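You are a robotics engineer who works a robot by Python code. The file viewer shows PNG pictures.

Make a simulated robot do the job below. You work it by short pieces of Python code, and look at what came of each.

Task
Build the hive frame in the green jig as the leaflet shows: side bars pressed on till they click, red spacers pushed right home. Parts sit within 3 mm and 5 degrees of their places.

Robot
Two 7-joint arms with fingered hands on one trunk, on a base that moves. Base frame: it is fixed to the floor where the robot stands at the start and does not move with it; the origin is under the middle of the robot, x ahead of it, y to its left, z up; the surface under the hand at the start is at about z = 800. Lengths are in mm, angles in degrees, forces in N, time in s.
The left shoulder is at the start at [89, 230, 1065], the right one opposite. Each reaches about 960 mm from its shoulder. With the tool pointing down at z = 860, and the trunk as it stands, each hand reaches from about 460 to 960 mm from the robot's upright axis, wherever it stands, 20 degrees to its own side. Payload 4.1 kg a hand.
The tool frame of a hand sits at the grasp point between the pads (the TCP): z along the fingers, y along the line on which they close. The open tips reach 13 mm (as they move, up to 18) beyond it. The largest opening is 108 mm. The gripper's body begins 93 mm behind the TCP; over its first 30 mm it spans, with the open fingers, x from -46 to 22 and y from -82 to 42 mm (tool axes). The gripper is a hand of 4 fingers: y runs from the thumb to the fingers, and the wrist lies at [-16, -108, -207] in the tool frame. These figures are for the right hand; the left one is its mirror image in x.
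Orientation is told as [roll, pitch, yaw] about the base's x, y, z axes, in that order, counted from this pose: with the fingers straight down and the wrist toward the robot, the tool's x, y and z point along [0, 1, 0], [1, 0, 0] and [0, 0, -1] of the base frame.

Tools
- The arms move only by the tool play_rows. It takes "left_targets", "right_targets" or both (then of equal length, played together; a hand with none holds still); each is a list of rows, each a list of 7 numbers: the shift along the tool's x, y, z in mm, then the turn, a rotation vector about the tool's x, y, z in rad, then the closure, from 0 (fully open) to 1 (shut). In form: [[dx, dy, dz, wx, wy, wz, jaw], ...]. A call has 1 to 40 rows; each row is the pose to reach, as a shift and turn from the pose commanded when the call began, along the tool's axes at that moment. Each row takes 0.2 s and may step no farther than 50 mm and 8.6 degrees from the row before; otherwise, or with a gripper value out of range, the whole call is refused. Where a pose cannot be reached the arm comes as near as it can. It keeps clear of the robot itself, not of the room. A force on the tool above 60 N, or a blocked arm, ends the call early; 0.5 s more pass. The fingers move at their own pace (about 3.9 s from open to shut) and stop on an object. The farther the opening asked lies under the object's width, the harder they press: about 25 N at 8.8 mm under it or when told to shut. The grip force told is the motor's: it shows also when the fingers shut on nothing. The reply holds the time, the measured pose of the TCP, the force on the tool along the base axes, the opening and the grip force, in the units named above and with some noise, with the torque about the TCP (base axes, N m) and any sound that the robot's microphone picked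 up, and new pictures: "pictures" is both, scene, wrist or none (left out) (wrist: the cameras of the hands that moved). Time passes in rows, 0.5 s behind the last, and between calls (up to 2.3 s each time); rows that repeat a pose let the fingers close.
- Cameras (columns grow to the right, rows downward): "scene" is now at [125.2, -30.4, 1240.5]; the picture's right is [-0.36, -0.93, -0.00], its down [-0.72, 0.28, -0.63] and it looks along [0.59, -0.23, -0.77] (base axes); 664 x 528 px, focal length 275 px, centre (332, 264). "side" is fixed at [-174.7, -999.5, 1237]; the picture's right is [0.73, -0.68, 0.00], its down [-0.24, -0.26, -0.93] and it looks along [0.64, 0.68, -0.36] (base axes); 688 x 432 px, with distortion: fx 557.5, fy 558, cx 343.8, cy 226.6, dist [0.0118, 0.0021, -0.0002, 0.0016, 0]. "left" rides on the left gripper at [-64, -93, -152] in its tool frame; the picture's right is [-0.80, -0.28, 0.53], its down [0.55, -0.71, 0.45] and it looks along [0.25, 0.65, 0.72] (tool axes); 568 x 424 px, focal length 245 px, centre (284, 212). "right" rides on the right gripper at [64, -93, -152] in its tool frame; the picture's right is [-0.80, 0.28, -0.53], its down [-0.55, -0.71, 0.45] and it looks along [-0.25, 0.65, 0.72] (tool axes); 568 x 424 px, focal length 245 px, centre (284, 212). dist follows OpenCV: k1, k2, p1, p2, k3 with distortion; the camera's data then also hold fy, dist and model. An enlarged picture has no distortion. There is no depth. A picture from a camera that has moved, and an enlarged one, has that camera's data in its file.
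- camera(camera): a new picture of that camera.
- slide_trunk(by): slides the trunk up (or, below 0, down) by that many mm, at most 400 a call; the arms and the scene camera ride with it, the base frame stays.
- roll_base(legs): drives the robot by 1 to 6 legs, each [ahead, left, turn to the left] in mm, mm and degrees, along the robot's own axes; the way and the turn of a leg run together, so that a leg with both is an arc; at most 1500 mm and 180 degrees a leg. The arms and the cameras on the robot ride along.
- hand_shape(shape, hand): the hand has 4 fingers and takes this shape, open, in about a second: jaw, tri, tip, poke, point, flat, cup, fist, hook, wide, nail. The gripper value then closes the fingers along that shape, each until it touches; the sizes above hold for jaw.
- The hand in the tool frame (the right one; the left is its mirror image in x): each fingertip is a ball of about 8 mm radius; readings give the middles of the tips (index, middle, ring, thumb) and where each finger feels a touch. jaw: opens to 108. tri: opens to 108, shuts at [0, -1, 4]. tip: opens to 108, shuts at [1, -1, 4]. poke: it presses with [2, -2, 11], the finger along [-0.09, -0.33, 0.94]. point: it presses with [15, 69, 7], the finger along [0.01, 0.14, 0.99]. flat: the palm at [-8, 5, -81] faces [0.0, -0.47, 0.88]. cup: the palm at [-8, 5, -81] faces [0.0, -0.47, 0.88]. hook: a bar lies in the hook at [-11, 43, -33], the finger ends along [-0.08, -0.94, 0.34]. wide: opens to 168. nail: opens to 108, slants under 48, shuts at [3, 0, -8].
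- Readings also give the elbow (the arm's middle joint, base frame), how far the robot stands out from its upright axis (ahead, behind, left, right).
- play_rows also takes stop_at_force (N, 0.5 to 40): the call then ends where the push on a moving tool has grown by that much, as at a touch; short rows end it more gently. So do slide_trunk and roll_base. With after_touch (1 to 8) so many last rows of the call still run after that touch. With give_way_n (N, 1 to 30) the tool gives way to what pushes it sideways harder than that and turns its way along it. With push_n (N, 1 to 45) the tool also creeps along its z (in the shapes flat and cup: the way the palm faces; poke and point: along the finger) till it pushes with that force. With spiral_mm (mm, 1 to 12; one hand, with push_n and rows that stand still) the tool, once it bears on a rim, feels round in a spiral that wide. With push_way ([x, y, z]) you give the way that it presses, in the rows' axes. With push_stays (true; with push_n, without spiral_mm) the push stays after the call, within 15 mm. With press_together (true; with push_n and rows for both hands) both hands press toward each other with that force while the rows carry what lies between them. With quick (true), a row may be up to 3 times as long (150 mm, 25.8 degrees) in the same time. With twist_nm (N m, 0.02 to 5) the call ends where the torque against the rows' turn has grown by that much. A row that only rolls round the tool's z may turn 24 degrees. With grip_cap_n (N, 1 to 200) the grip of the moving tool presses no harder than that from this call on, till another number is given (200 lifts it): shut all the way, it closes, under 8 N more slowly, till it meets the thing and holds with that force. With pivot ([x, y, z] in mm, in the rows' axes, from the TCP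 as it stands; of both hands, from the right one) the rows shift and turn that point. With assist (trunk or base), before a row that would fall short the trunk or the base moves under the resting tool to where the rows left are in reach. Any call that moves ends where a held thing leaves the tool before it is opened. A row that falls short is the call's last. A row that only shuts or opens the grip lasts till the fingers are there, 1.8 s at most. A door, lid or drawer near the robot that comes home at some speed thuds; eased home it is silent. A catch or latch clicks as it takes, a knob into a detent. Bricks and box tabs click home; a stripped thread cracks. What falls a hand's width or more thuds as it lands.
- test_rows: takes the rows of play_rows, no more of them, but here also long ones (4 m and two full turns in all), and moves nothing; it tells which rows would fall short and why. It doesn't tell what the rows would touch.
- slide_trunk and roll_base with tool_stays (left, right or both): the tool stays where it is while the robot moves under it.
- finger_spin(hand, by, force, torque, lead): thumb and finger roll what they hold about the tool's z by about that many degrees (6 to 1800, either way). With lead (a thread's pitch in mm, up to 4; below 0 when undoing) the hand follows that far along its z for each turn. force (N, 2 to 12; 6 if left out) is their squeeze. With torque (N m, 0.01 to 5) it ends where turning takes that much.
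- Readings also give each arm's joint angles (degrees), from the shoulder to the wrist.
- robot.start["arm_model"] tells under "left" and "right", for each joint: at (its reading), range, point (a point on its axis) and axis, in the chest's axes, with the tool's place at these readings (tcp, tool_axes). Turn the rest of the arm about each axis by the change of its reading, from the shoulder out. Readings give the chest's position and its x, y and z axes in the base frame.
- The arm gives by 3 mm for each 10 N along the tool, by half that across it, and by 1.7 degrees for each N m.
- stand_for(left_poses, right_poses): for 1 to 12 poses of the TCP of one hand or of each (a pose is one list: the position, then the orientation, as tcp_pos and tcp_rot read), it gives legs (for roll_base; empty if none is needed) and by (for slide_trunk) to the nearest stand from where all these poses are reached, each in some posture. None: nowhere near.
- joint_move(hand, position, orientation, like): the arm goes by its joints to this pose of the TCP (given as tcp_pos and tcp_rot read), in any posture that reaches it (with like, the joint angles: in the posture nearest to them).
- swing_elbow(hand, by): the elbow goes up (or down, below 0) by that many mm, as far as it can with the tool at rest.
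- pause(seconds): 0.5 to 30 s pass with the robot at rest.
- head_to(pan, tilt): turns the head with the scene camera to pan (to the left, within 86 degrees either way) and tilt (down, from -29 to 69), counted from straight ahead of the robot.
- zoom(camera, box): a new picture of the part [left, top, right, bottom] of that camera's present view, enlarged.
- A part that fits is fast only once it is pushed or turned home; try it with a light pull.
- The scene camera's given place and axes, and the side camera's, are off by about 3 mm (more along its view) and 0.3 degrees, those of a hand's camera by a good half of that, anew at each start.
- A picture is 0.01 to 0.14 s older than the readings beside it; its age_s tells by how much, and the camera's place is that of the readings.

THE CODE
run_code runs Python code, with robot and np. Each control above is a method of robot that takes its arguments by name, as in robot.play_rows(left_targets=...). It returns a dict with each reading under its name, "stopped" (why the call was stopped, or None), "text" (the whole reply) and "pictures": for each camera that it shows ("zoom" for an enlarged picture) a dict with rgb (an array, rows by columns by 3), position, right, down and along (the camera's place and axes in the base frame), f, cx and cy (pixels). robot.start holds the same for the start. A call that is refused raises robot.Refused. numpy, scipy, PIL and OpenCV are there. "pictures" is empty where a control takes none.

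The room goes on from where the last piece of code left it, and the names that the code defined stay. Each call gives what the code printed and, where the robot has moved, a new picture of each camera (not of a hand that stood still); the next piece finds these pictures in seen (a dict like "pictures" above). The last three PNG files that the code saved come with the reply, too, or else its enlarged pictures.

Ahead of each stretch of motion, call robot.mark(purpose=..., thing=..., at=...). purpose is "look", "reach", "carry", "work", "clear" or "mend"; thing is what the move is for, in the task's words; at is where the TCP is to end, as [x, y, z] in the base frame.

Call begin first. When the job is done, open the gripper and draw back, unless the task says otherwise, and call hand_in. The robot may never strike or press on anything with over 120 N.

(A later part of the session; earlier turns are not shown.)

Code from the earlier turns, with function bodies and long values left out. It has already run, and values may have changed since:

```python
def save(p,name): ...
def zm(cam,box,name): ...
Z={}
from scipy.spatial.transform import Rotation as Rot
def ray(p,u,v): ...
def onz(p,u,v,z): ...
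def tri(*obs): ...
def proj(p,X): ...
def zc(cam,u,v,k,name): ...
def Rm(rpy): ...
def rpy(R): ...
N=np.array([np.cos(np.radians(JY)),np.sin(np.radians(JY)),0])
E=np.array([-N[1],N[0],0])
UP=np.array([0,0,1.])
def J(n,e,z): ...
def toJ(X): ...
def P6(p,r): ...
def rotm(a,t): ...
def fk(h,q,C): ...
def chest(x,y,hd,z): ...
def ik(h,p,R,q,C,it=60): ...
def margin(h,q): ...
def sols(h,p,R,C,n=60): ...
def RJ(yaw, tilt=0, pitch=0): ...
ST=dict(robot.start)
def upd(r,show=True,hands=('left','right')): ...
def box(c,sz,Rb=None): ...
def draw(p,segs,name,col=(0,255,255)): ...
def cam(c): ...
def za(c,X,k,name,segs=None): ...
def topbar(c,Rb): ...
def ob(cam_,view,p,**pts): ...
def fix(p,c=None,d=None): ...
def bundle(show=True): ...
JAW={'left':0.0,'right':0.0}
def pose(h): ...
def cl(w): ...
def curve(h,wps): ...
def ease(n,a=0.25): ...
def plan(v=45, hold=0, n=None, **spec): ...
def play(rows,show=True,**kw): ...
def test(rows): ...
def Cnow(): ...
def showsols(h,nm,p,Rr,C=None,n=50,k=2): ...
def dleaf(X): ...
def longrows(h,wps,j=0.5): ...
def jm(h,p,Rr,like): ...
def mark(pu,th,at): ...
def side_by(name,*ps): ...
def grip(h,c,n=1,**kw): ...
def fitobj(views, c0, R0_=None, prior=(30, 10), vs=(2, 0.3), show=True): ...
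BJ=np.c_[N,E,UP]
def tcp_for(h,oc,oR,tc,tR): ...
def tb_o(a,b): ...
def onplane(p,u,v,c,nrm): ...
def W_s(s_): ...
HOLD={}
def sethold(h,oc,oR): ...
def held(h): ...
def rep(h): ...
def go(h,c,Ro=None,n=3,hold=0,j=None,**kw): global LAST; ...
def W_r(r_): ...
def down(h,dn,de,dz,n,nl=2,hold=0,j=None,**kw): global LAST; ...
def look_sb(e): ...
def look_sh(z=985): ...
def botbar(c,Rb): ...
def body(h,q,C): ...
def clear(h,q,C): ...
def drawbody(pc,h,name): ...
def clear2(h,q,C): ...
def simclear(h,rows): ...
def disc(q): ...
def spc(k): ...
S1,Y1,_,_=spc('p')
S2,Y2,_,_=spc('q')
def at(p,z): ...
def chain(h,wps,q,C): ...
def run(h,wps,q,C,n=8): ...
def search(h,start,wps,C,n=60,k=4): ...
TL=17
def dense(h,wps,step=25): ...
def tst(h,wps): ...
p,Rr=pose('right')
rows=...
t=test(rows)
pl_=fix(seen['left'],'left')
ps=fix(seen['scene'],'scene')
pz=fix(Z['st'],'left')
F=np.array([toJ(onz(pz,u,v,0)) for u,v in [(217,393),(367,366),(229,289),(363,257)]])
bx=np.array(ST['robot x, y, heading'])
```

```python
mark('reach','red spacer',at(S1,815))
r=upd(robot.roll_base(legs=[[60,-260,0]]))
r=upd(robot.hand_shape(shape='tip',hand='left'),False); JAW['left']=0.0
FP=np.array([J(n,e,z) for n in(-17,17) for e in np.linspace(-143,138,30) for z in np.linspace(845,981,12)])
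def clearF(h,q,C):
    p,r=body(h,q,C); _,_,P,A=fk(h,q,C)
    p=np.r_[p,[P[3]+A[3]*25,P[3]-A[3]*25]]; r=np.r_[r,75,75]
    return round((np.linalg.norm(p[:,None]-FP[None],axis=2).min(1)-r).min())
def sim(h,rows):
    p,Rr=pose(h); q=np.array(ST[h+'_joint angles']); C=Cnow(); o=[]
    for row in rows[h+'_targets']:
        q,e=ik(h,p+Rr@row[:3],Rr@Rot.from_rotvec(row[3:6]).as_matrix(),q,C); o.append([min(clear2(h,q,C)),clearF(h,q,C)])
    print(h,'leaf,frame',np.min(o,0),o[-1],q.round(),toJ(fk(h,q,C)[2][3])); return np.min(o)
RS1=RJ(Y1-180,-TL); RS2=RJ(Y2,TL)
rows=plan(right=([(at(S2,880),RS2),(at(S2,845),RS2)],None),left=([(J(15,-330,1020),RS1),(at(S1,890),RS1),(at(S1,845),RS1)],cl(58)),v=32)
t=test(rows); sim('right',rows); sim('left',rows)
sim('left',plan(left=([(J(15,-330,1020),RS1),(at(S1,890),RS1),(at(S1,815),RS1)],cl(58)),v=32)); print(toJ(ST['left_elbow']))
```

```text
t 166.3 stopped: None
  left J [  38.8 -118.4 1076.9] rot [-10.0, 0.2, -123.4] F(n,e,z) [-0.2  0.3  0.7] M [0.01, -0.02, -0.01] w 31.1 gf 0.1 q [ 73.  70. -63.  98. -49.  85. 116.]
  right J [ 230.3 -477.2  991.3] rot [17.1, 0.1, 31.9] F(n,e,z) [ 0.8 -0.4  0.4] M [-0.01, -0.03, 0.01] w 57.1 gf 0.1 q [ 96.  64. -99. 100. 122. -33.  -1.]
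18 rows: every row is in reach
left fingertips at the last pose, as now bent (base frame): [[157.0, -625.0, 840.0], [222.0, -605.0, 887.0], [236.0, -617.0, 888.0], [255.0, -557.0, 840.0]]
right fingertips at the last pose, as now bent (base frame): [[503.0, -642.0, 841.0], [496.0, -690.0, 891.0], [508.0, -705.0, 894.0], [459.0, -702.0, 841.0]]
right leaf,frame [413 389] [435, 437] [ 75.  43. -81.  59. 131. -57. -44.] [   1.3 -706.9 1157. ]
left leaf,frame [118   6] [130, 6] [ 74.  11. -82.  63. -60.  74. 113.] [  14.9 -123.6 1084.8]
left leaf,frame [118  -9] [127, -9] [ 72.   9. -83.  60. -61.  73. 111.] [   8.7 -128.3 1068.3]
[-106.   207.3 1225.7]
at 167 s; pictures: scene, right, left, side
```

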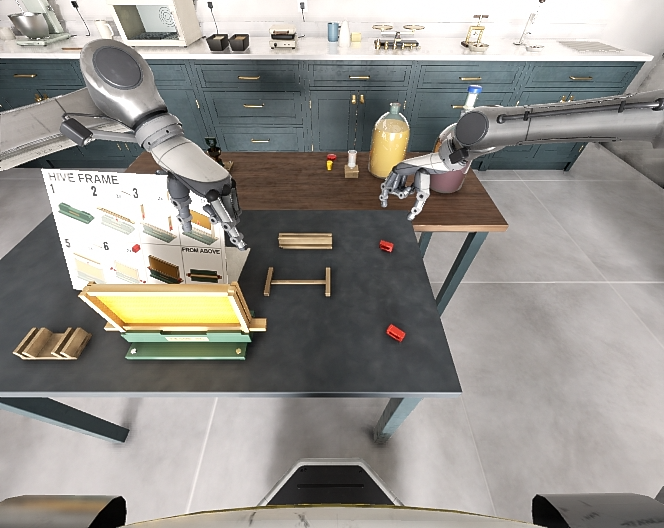

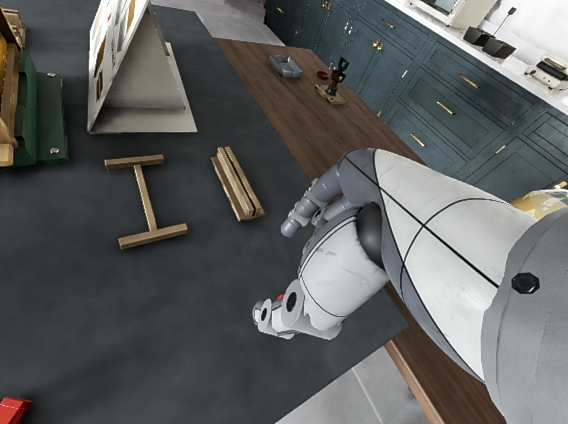

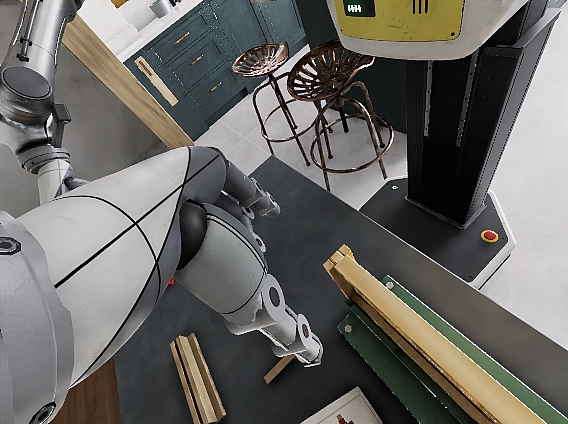

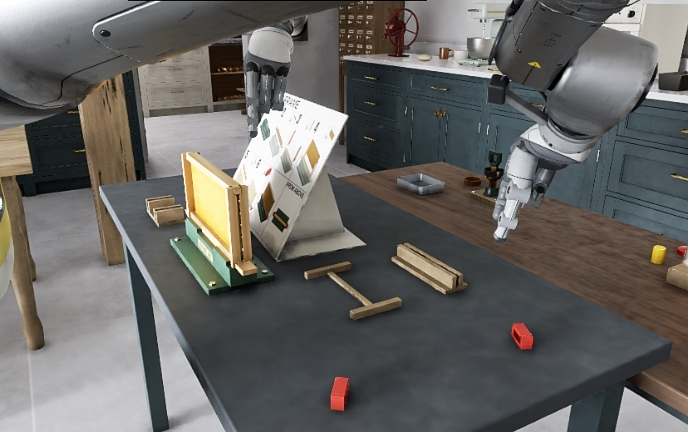

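```python
r=upd(robot.swing_elbow(hand='left',by=120),True,['left']); print(toJ(r['left_elbow']))
rows=plan(right=([(at(S2,890),RS2),(at(S2,850),RS2)],None),left=([(J(15,-330,1020),RS1),(at(S1,905),RS1),(at(S1,875),RS1)],cl(58)),v=32)
t=test(rows); c=sim('left',rows)
sim('left',plan(left=([(J(15,-330,1020),RS1),(at(S1,890),RS1),(at(S1,815),RS1)],cl(58)),v=32))
def spbox(c,y): return box(at(c,809.2),[38,16,19],rotm([0,0,1],np.radians(y))@BJ)
if 'short' not in t['text'] and c>35:
    r=play(rows); print(toJ(r['left_elbow']),clearF('left',np.array(r['left_joint angles']),Cnow()),r['left_fingertips'],r['right_fingertips'])
    sim('left',plan(left=([(at(S1,815),RS1)],None),n=5))
    a=za('left',at(S1,812),4,'a.png'); draw(fix(a),spbox(S1,Y1),'a.png')
    b=za('right',at(S2,812),4,'b.png'); draw(fix(b),spbox(S2,Y2),'b.png')
    c=za('side',(S1+S2)/2,2.6,'c.png'); draw(fix(c),spbox(S2,Y2)+spbox(S1,Y1),'c.png')
```

```text
t 168.8 stopped: None
  left J [  39.  -118.2 1076.8] rot [-9.8, 0.1, -123.3] F(n,e,z) [-0.2  0.1  0.8] M [-0.01, 0.02, 0.01] w 103.5 gf 0.0 q [ 103.   74. -107.  101.  -31.   71.   99.]
[-121.8  186.3 1340.4]
17 rows: every row is in reach
left fingertips at the last pose, as now bent (base frame): [[157.0, -625.0, 869.0], [222.0, -605.0, 919.0], [236.0, -618.0, 922.0], [256.0, -556.0, 869.0]]
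right fingertips at the last pose, as now bent (base frame): [[503.0, -642.0, 846.0], [496.0, -690.0, 896.0], [508.0, -705.0, 899.0], [459.0, -701.0, 846.0]]
left leaf,frame [131  75] [165, 124] [  93.   13. -109.   70.  -27.   59.  101.] [  30.7 -140.2 1199.4]
left leaf,frame [132  75] [154, 81] [  88.   10. -111.   65.  -28.   58.   97.] [  26.2 -149.9 1156. ]
t 173.3 stopped: None
  right J [ 289.5 -487.7  849.1] rot [17.2, -0.2, 50.6] F(n,e,z) [-0.3 -0.1 -0.7] M [-0.01, 0.01, 0.01] w 57.1 gf 0.2 q [ 75.  44. -80.  62. 130. -56. -42.]
  left J [   0.7 -470.6  873.3] rot [-17.1, 0.2, -141.6] F(n,e,z) [ 0.1  0.1 -0.8] M [0.01, 0.01, 0.02] w 58.6 gf 0.1 q [  94.   14. -109.   72.  -27.   59.  101.]
  * left joints allow a turn about the tool's z of [70.0, -70.0]
  * right joints allow a turn about the tool's z of [70.0, -20.0]
[  27.9 -137.1 1203.2] 128 [[0.1, 35.6, 3.6], [8.5, -4.0, -50.6], [27.8, -6.7, -60.1], [4.1, -36.7, 4.1]] [[0.2, 36.6, 3.3], [-9.9, -4.0, -51.5], [-27.0, -8.3, -59.5], [-4.1, -37.1, 2.5]]
left leaf,frame [154  82] [154, 82] [  88.   10. -111.   66.  -28.   58.   97.] [  28.1 -149.9 1157.3]
at 173 s; pictures: scene, right, left, side, a.png, b.png, c.png
```

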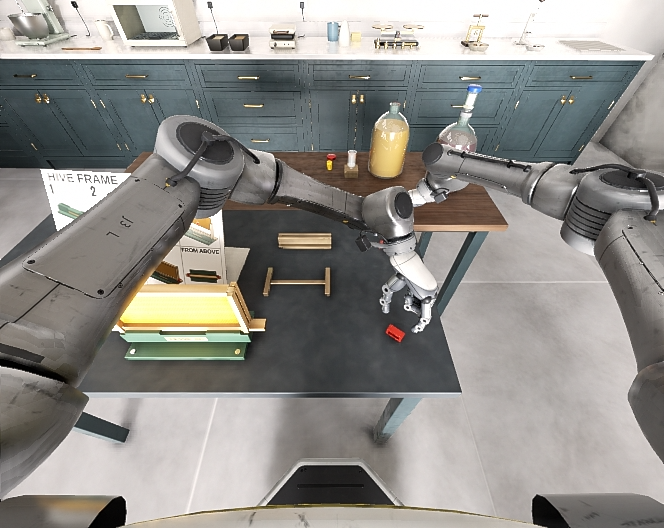

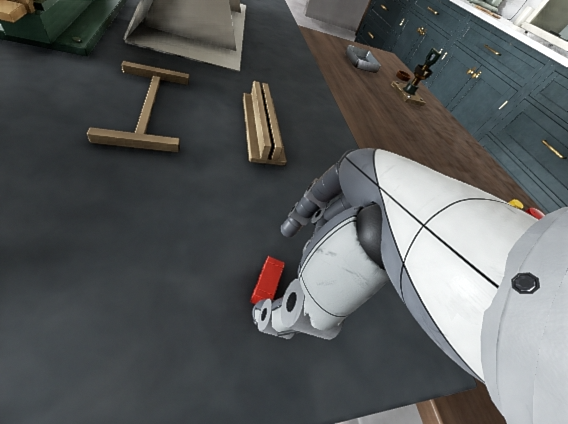

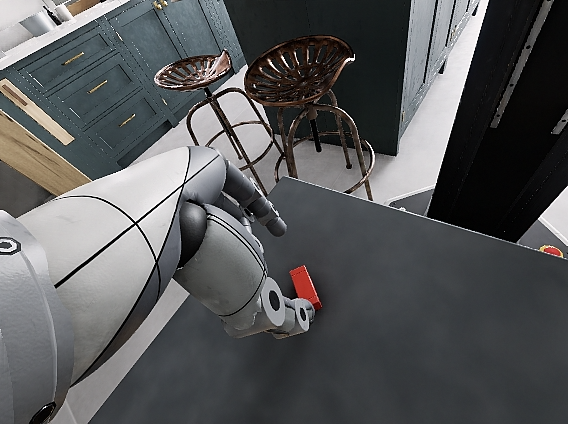

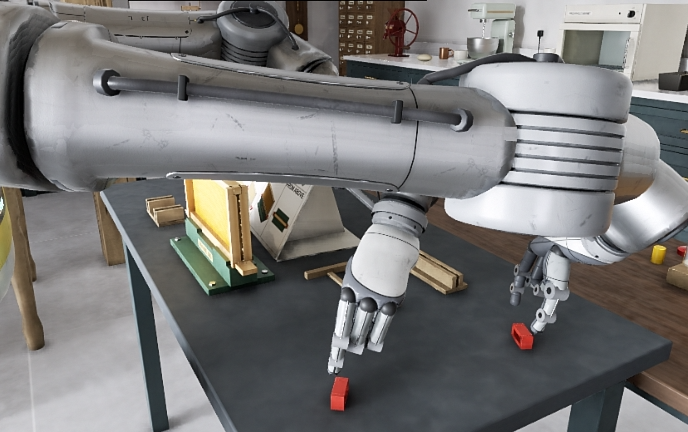

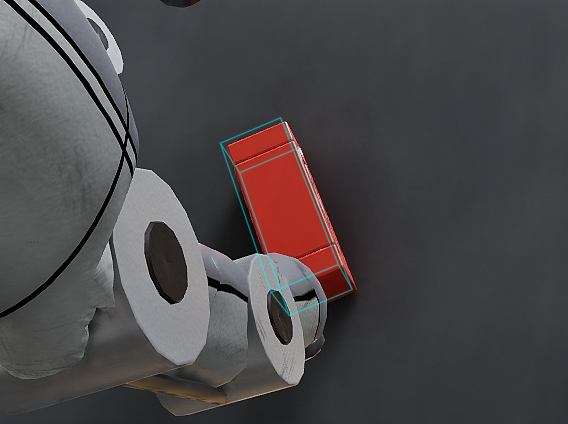

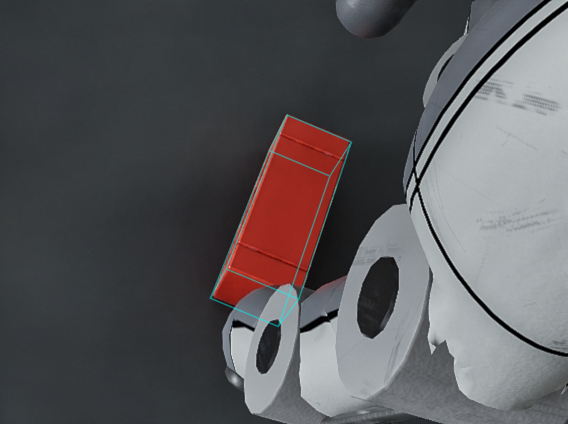

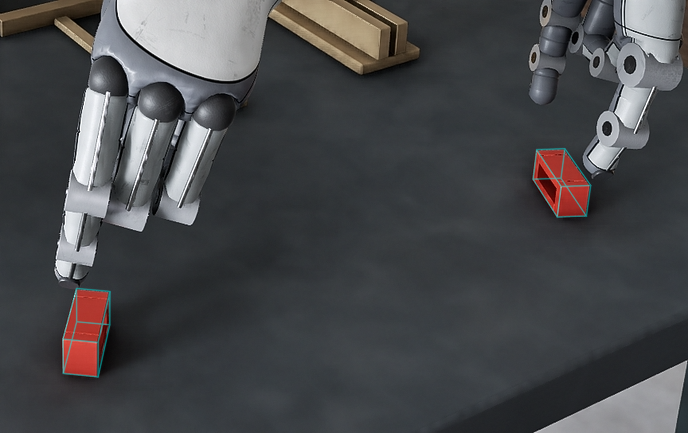

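```python
xl=RS1[:,0].copy(); xl[2]=0; xl/=np.linalg.norm(xl)
rows=plan(right=([(at(S2,815.3),RS2)],None),left=([(at(S1,815.3)-1.0*xl,RS1)],None),n=8)
r=play(rows)
a=za('left',at(S1,812),4,'a.png'); b=za('right',at(S2,812),4,'a.png'); side_by('a.png',a,b)
ok=all(np.linalg.norm(pose(h)[0]-at(S_,815.3))<2.8 for h,S_ in (('left',S1),('right',S2)))
print(ok)
if ok and not r['stopped']:
    r=play({'left_targets':[[0,0,0,0,0,0,1.0]],'right_targets':[[0,0,0,0,0,0,1.0]]},grip_cap_n=10); print(r['left_fingertips'],r['right_fingertips'])
    a=za('left',at(S1,812),4,'b.png'); b=za('right',at(S2,812),4,'b.png'); side_by('b.png',a,b)
    c=za('side',(S1+S2)/2,2.6,'c.png')
```

```text
t 175.3 stopped: None
  right J [ 288.1 -486.   815.4] rot [16.8, 0.0, 50.6] F(n,e,z) [0.1 0.1 0.3] M [0.0, 0.01, -0.03] w 57.1 gf 0.1 q [ 73.  41. -81.  58. 130. -55. -45.]
  left J [  -0.4 -471.1  815.8] rot [-17.2, 0.1, -141.6] F(n,e,z) [ 0.   0.7 -1. ] M [0.04, 0.0, 0.03] w 58.6 gf 0.1 q [  88.   11. -111.   67.  -28.   57.   98.]
  * left joints allow a turn about the tool's z of [60.0, -70.0]
  * right joints allow a turn about the tool's z of [50.0, -20.0]
True
t 177.4 stopped: None
  left J [  -0.5 -471.3  815.8] rot [-17.1, 0.2, -141.6] F(n,e,z) [-0.3  0.3 -0.3] M [0.02, -0.03, 0.01] w 34.7 gf 10.2 q [  88.   11. -111.   67.  -28.   57.   98.]
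  right J [ 287.7 -486.3  815.7] rot [16.7, 0.1, 50.5] F(n,e,z) [-0.6 -0.1 -0.9] M [0.0, 0.0, 0.02] w 35.3 gf 10.1 q [ 73.  41. -81.  59. 130. -55. -45.]
  * left_mean force [0.05, 0.06, 0.12]
  * left_touch [[-1.4, 15.3, 4.0], None, None, [2.9, -21.6, 2.3]]
  * right_mean force [0.03, 0.07, 0.09]
  * right_touch [[0.6, 18.5, 4.0], None, None, [-2.0, -21.0, 2.6]]
  * left joints allow a turn about the tool's z of [60.0, -70.0]
  * right joints allow a turn about the tool's z of [50.0, -20.0]
[[-0.7, 20.4, 3.9], [9.2, -4.2, -57.9], [27.0, -7.2, -65.4], [1.6, -27.3, 2.7]] [[1.0, 22.9, 4.3], [-10.2, -3.0, -56.8], [-25.5, -7.2, -66.3], [-1.5, -26.2, 3.5]]
at 177 s; pictures: scene, right, left, side, a.png, b.png, c.png
```

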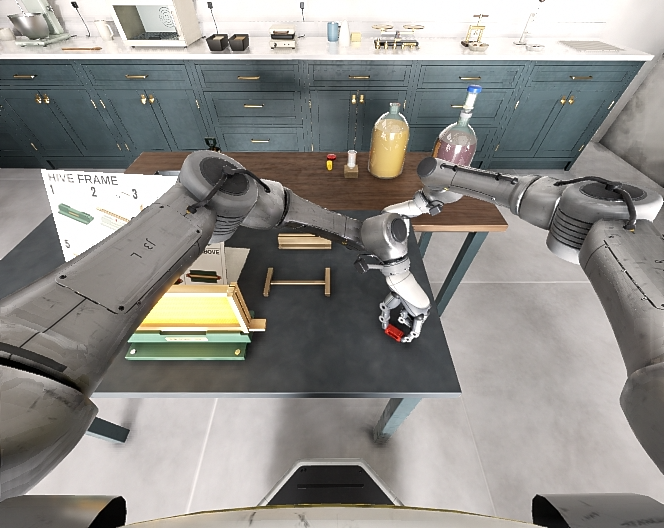

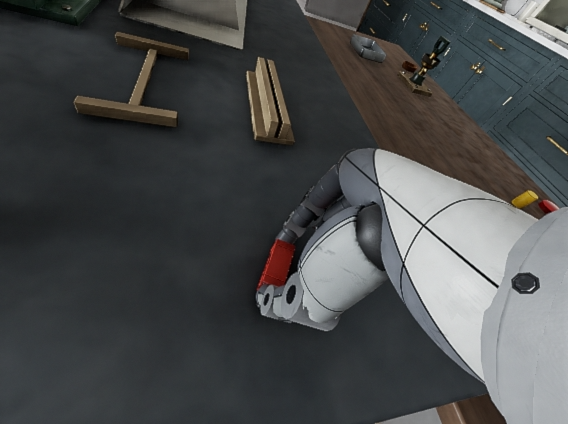

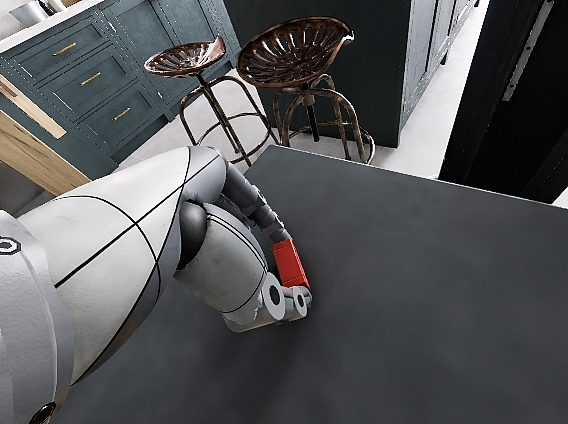

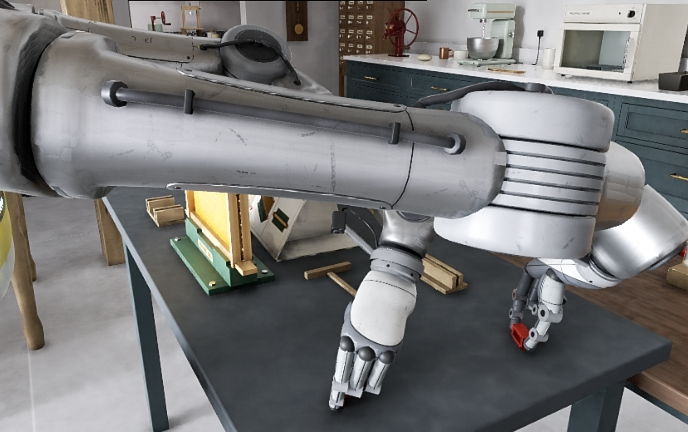

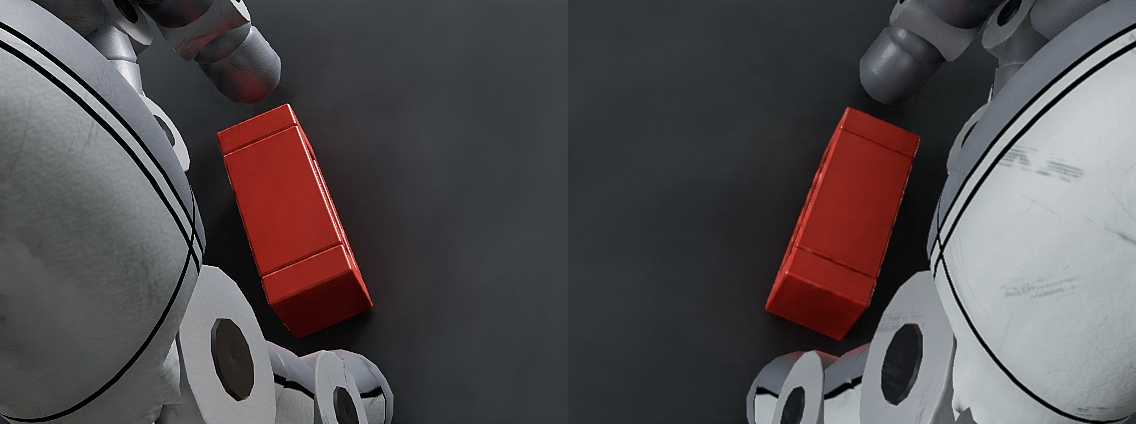

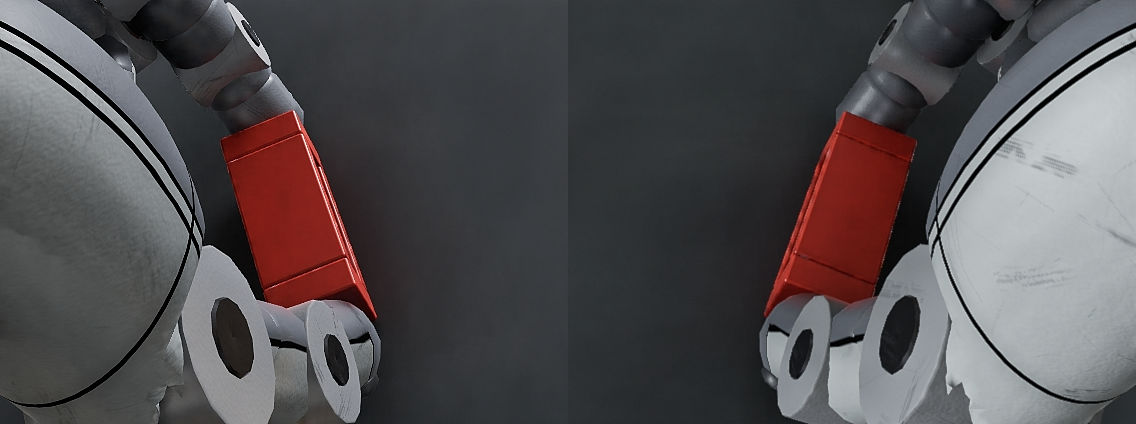

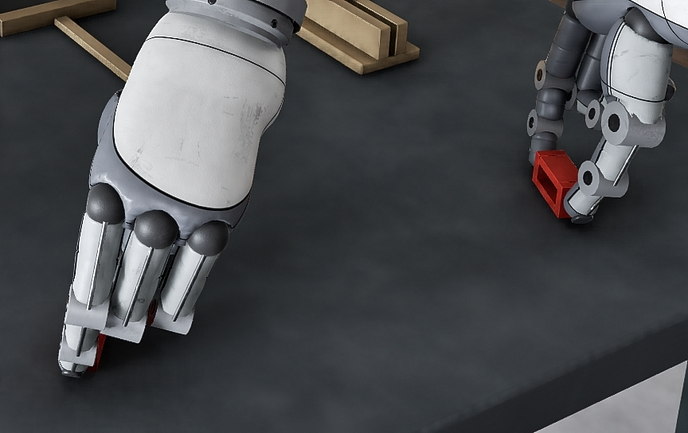

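```python
bx=np.array(ST['robot x, y, heading']); bj=toJ([bx[0],bx[1],0]); print(bj,bx[2])
mv=np.array([-540-bj[0],-3-bj[1]]); o=-(mv[0]*N+mv[1]*E); print(mv)
pl,Rl=pose('left'); pr_,Rr=pose('right')
WL=[(pl+[0,0,40],Rl),(J(70,-290,975),RJ(-65,-TL)),(J(0,215,1035)+o,RJ(0,-TL))]
WR=[(pr_+[0,0,35],Rr),(J(190,-540,890),RJ(30,TL)),(J(0,-235,890)+o,RJ(0,TL))]
EL=[(J(0,205,900)+o,RJ(0,-TL)),(J(0,190,854)+o,RJ(0,-TL)),(J(0,143,854)+o,RJ(0,-TL))]
ER=[(J(0,-197,854)+o,RJ(0,TL)),(J(0,-148,854)+o,RJ(0,TL))]
tst('left',WL+EL); tst('right',WR+ER)
rows=plan(left=(WL,None),right=(WR,None),v=36); t=test(rows); sim('left',rows); sim('right',rows)
full={h+'_targets':rows[h+'_targets']+longrows(h,e_,1.0)[h+'_targets'] for h,e_ in (('left',EL),('right',[ER[0]]+ER))}
test(full);
```

```text
[-439.  -322.5    0. ] -13.4
[-101.   319.5]
    left 8 every row is in reach
    right 5 every row is in reach
27 rows: every row is in reach
left fingertips at the last pose, as now bent (base frame): [[407.0, -261.0, 1029.0], [389.0, -228.0, 1085.0], [391.0, -208.0, 1088.0], [360.0, -247.0, 1029.0]]
right fingertips at the last pose, as now bent (base frame): [[305.0, -696.0, 887.0], [272.0, -718.0, 942.0], [264.0, -735.0, 946.0], [257.0, -688.0, 887.0]]
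left leaf,frame [98 49] [105, 64] [ 121.   83. -147.  120.  -30.    0.  172.] [-189.2  216.9 1379.2]
right leaf,frame [432 403] [483, 405] [ 113.   62. -147.  128.  164.   30.  -11.] [ -76.5 -769.7 1372.8]
30 rows: every row is in reach
left fingertips at the last pose, as now bent (base frame): [[390.0, -332.0, 848.0], [372.0, -299.0, 904.0], [373.0, -279.0, 908.0], [343.0, -318.0, 848.0]]
right fingertips at the last pose, as now bent (base frame): [[325.0, -612.0, 851.0], [293.0, -633.0, 906.0], [284.0, -650.0, 910.0], [277.0, -603.0, 851.0]]
at 177 s; pictures: scene, side
```

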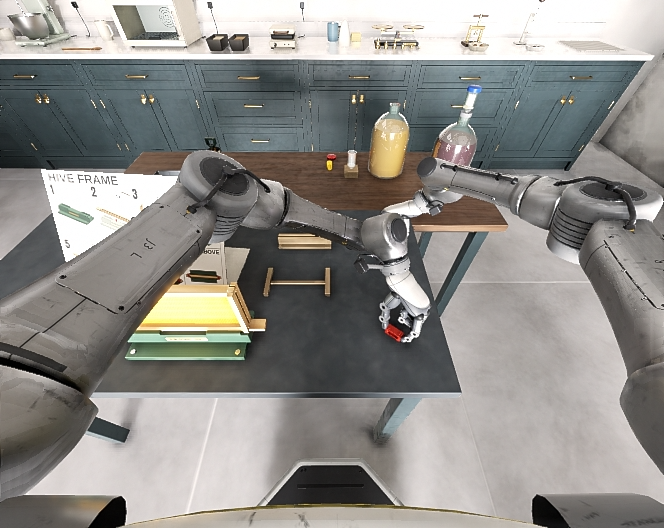

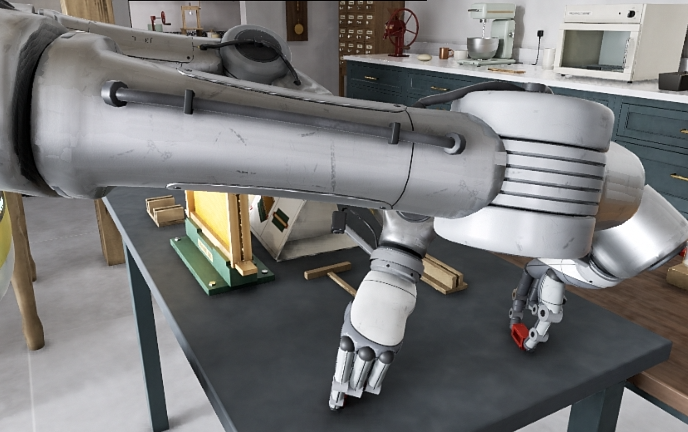

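```python
EL2=EL+[(J(0,190,854)+o,RJ(8,-TL)),(J(0,190,854)+o,RJ(-8,-TL)),(J(0,143,854)+o,RJ(0,-TL-6,4)),(J(0,143,854)+o,RJ(0,-TL+6,-4))]
ER2=[ER[0]]+ER+[(J(0,-197,854)+o,RJ(8,TL)),(J(0,-197,854)+o,RJ(-8,TL)),(J(0,-148,854)+o,RJ(0,TL+6,4)),(J(0,-148,854)+o,RJ(0,TL-6,-4))]
t2=test({h+'_targets':rows[h+'_targets']+longrows(h,e_,1.0)[h+'_targets'] for h,e_ in (('left',EL2),('right',ER2))})
if 'short' not in t2['text']:
    mark('carry','red spacer',J(0,-151,854))
    r=play(rows); print(toJ(r['left_elbow']),toJ(r['right_elbow']),r['left_fingertips'],r['right_fingertips'])
    for h in ('left','right'):
        C=Cnow(); print([(clearF(h,np.array(r[h+'_joint angles']),(C[0]-o*s,C[1])),min(clear2(h,np.array(r[h+'_joint angles']),(C[0]-o*s,C[1])))) for s in np.linspace(0,1,9)])
```

```text
34 rows: every row is in reach
left fingertips at the last pose, as now bent (base frame): [[390.0, -332.0, 849.0], [367.0, -304.0, 906.0], [367.0, -284.0, 911.0], [343.0, -318.0, 847.0]]
right fingertips at the last pose, as now bent (base frame): [[325.0, -612.0, 852.0], [290.0, -627.0, 908.0], [281.0, -643.0, 913.0], [277.0, -603.0, 849.0]]
t 185.4 stopped: None
  left J [ 101.6 -103.1 1032. ] rot [-17.2, 0.1, -13.6] F(n,e,z) [-0.3 -0.7  0.3] M [0.0, -0.04, -0.03] w 32.9 gf 10.0 q [ 123.   83. -140.  140.   36.  -33.  114.]
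  right J [ 101.4 -555.2  891.2] rot [16.8, -0.1, -13.4] F(n,e,z) [ 0.6 -1.2  0.3] M [0.02, -0.01, 0.0] w 35.0 gf 9.5 q [ 18.  55. -29. 135.  36. -75.  65.]
  * left_touch [[-0.2, 17.3, 3.7], None, None, [1.9, -20.3, 2.6]]
  * right_touch [[-0.3, 17.9, 3.6], None, None, [-1.6, -19.4, 2.2]]
  * left joints allow a turn about the tool's z of [360.0, -150.0]
  * right joints allow a turn about the tool's z of [90.0, -240.0]
[-193.4  213.1 1387. ] [-239.9 -859.9  978.5] [[-0.4, 22.0, 3.7], [9.7, -2.8, -64.1], [27.5, -5.0, -71.1], [1.6, -26.3, 3.1]] [[0.1, 23.1, 3.8], [-10.5, -1.8, -64.0], [-27.1, -4.0, -70.7], [-1.5, -26.2, 3.5]]
[(58, 124), (49, 131), (42, 144), (37, 158), (35, 172), (36, 186), (36, 199), (49, 213), (80, 227)]
[(376, 477), (336, 440), (298, 403), (260, 367), (224, 332), (189, 298), (155, 267), (114, 238), (76, 214)]
at 185 s; pictures: scene, right, left, side
```

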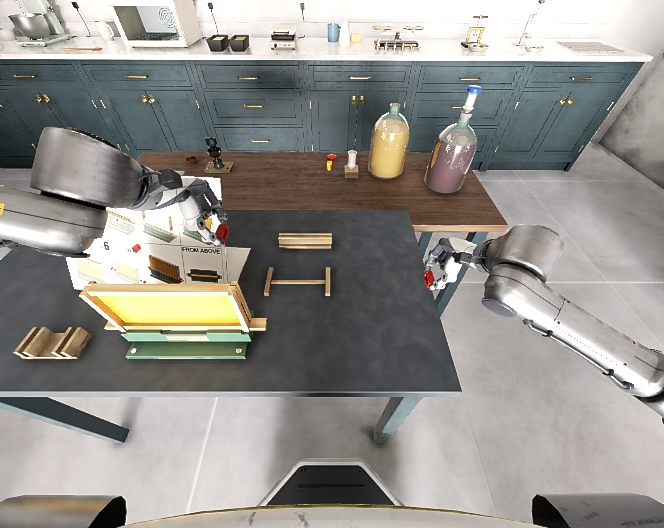

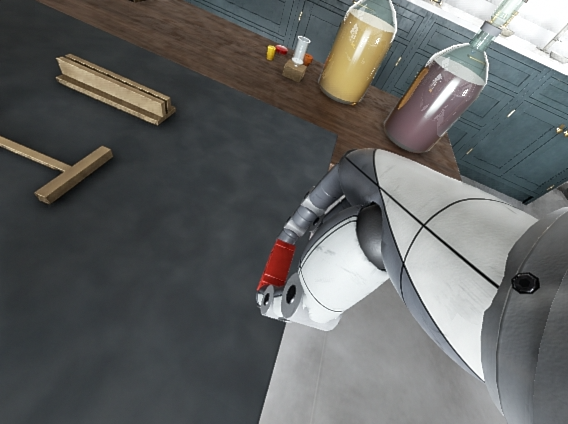

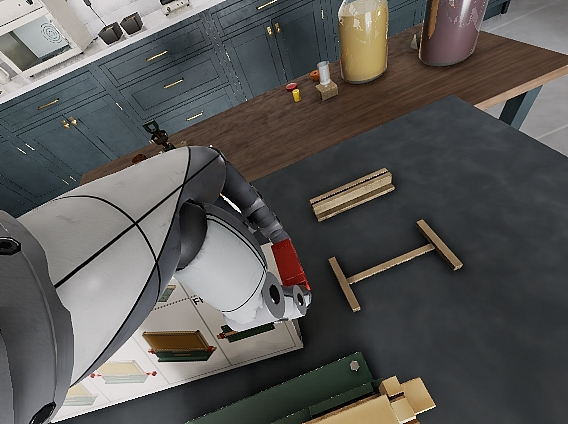

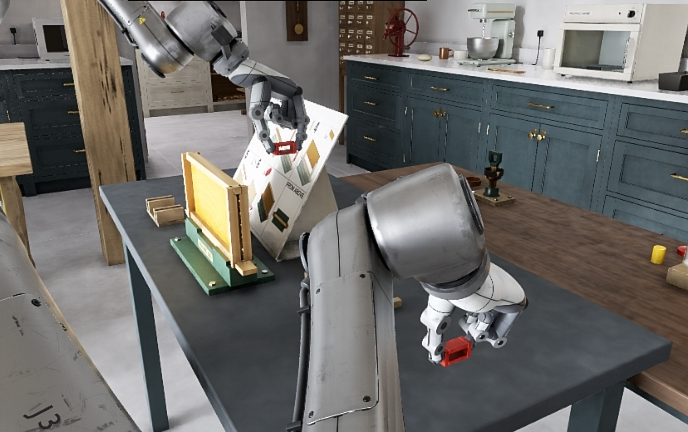

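```python
for h,nm in (('left','a.png'),('right','b.png')):
    p=pose(h)[0]-6*UP
    Z[h+'d']=za('side',p,6,nm); Z[h+'h']=za(h,p,5,nm); Z[h+'s']=za('scene',p,6,nm); side_by(nm,Z[h+'h'],Z[h+'d'])
side_by('c.png',Z['lefts'],Z['rights'])
```

```text
at 185 s; pictures: a.png, b.png, c.png
```

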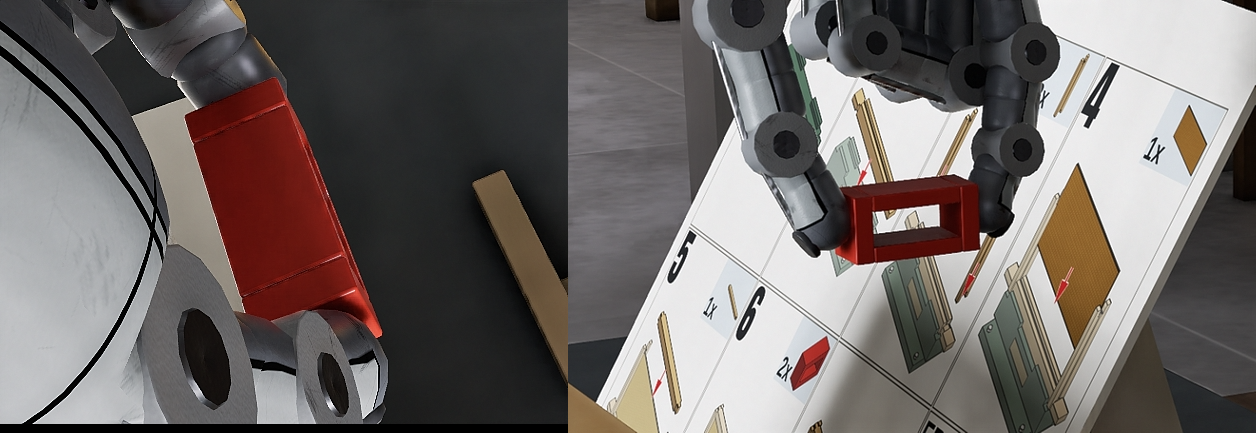

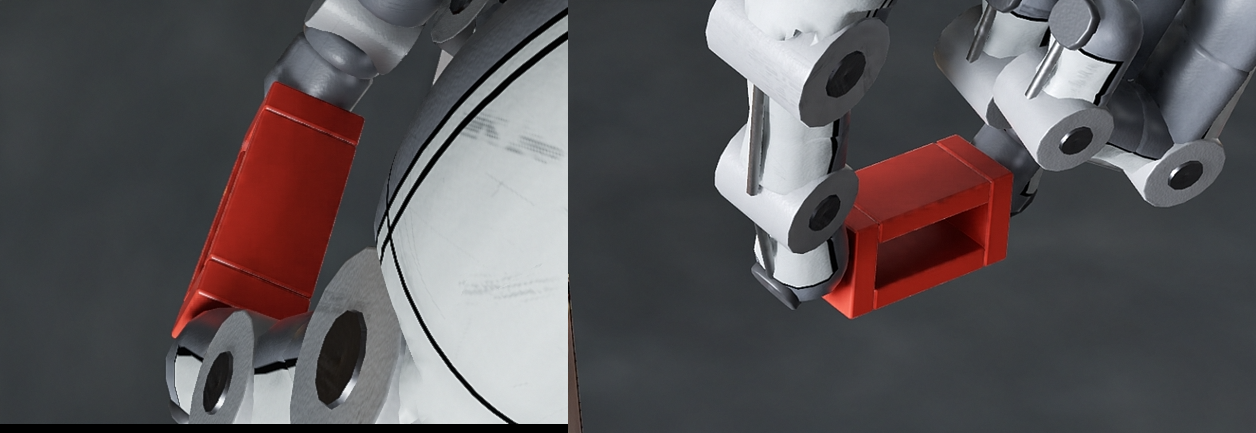

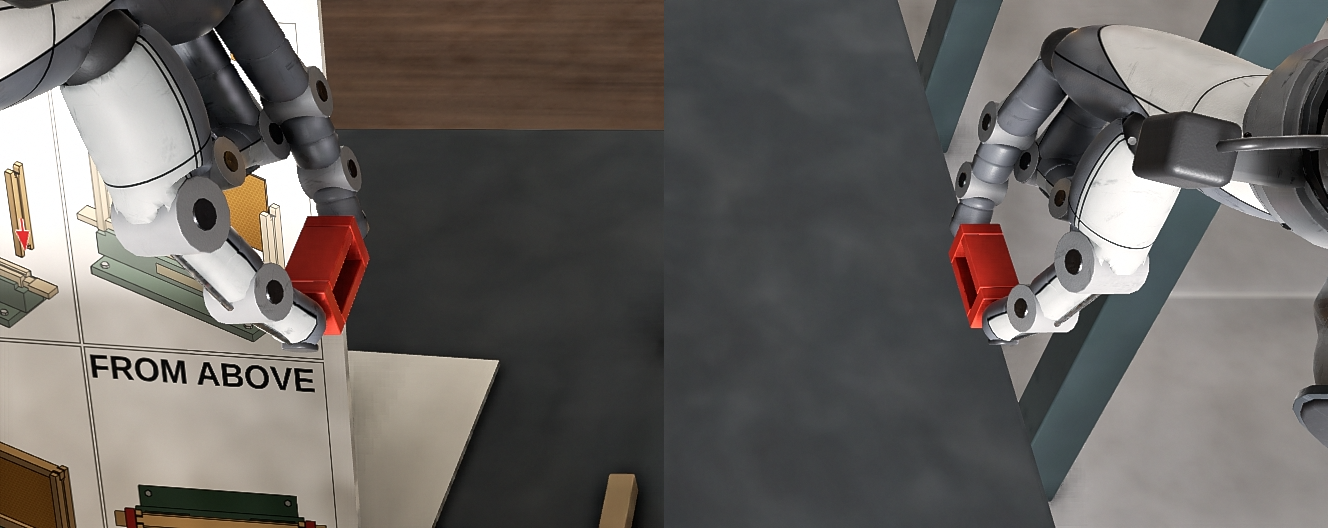

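```python
def SPh(h,p,pts):
    s=-8 if h=='left' else 8
    M=[(19,s,9.5),(19,-s,9.5),(14,s,9.5),(14,-s,9.5),(-14,s,9.5),(-14,-s,9.5),(-19,s,-9.5)]
    return [(p,'o',m,uv) for m,uv in zip(M,pts) if uv]
a,d_,s_=Z['lefth'],Z['leftd'],Z['lefts']
views=[('left',SPh('left',a,[(276,77),(184,115),(286,102),(193,142),(344,255),(243,296),(381,336)])),
('side',[(d_,'o',(-19,-8,9.5),(855-568,200)),(d_,'o',(19,-8,9.5),(977-568,182)),(d_,'o',(19,-8,-9.5),(980-568,249)),(d_,'o',(-19,-8,-9.5),(859-568,265))]),
('scene',[(s_,'o',(19,-8,9.5),(353,216)),(s_,'o',(19,8,9.5),(307,216)),(s_,'o',(-19,-8,-9.5),(340,334)),(s_,'o',(19,-8,-9.5),(369,259))])]
oc,oR=fitobj(views,toJ(pose('left')[0]-6*UP)); sethold('left',oc,oR)
a,d_,s_=Z['righth'],Z['rightd'],Z['rights']
views=[('right',SPh('right',a,[(273,81),(364,118),(263,106),(357,145),(211,258),(310,296),(173,337)])),
('side',[(d_,'o',(-19,-8,9.5),(858-568,231)),(d_,'o',(19,-8,9.5),(1012-568,174)),(d_,'o',(19,-8,-9.5),(1006-568,258)),(d_,'o',(-19,-8,-9.5),(853-568,319)),(d_,'o',(19,8,9.5),(956-568,134))]),
('scene',[(s_,'o',(19,8,9.5),(960-664,225)),(s_,'o',(19,-8,9.5),(1000-664,224)),(s_,'o',(-19,8,-9.5),(971-664,328))])]
oc,oR=fitobj(views,toJ(pose('right')[0]-6*UP)); sethold('right',oc,oR)
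for uv in [(878,243),(989,202),(985,250),(875,292)]: print((onplane(fix(d_),uv[0]-568,uv[1],oc-8*oR[:,1],oR[:,1])-oc)@oR)
print(HOLD['left'][0],HOLD['right'][0])
r=upd(robot.roll_base(legs=[[float(mv[0]),float(mv[1]),0]])); rep('left'); rep('right')
Z['sL']=za('scene',J(0,150,850),6,'a.png'); Z['sR']=za('scene',J(0,-170,850),6,'a.png'); side_by('a.png',Z['sL'],Z['sR'])
Z['r1']=za('right',J(0,-150,845),3.5,'b.png'); Z['l1']=za('left',J(0,145,845),5,'b.png'); side_by('b.png',Z['l1'],Z['r1'])
Z['d1']=za('side',J(0,-170,860),6,'c.png')
```

```text
centre [ 100.12 -102.39 1025.7 ] rot(n,e,z) [1.14 0.12 0.37] sd [0.67 1.06 0.54 0.71 0.44 0.39] 
 views [-0.05 -0.16 -2.12  0.16 -0.1  -0.15  0.02  0.04  0.   -0.01  0.    0.   -0.15 -0.1  -0.13  0.03 -0.04  0.  ] 
 res [[0.1, 0.3], [0.4, 0.5], [-0.4, -0.2], [-0.7, -1.4], [1.3, 0.4], [-0.7, 2.1], [0.1, -1.8], [-0.4, -2.0], [2.3, 1.6], [0.6, 0.6], [-2.1, 0.1], [1.0, -0.3], [-1.2, -1.0], [0.2, 1.7], [-0.4, -0.4]]
centre [ 101.24 -554.08  882.87] rot(n,e,z) [-0.39  0.39  1.36] sd [0.74 0.73 0.71 0.55 0.35 0.29] 
 views [ 0.49 -0.76 -2.33  0.18 -0.   -0.08  0.    0.04 -0.03 -0.01  0.    0.   -0.25 -0.14  0.07  0.03 -0.07 -0.01] 
 res [[-0.1, 0.5], [-0.6, -0.0], [1.3, -0.2], [-0.8, -2.3], [-1.2, 0.1], [1.5, 2.4], [0.1, -0.6], [-0.1, -0.4], [2.4, -1.3], [0.1, 1.9], [-1.9, 0.7], [-0.2, -0.3], [-0.6, -0.8], [-0.7, -0.6], [0.6, 1.1]]
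[-14.   -8.    5.3]
[13.  -8.   5.2]
[13.1 -8.  -5.3]
[-13.7  -8.   -5.2]
[ 2.5 -1.4  5.8] [-1.3 -0.2  8.3]
t 188.2 stopped: None
  left J [   0.8  213.3 1032.6] rot [-17.1, 0.3, -13.8] F(n,e,z) [ 0.2 -0.6 -1.6] M [0.02, 0.02, -0.01] w 32.9 gf 10.0 q [ 123.   83. -140.  140.   36.  -33.  114.]
  right J [  -1.7 -236.4  889.7] rot [16.9, -0.1, -13.6] F(n,e,z) [-0.2 -0.6  0.2] M [0.01, 0.02, 0.01] w 35.0 gf 9.8 q [ 18.  55. -29. 135.  36. -75.  65.]
  * left_touch [[-0.1, 16.7, 4.1], None, None, [1.4, -20.9, 2.8]]
  * right_touch [[-0.3, 18.3, 4.1], None, None, [-1.9, -20.3, 3.4]]
   held [  -0.7  214.1 1026.3] rot [1.2 0.3 0.2] F [ 0.2 -0.6 -1.6] None []
   held [  -1.8 -235.2  881.4] rot [-0.3  0.4  1.2] F [-0.2 -0.6  0.2] None []
at 188 s; pictures: scene, right, left, side, a.png, b.png, c.png
```

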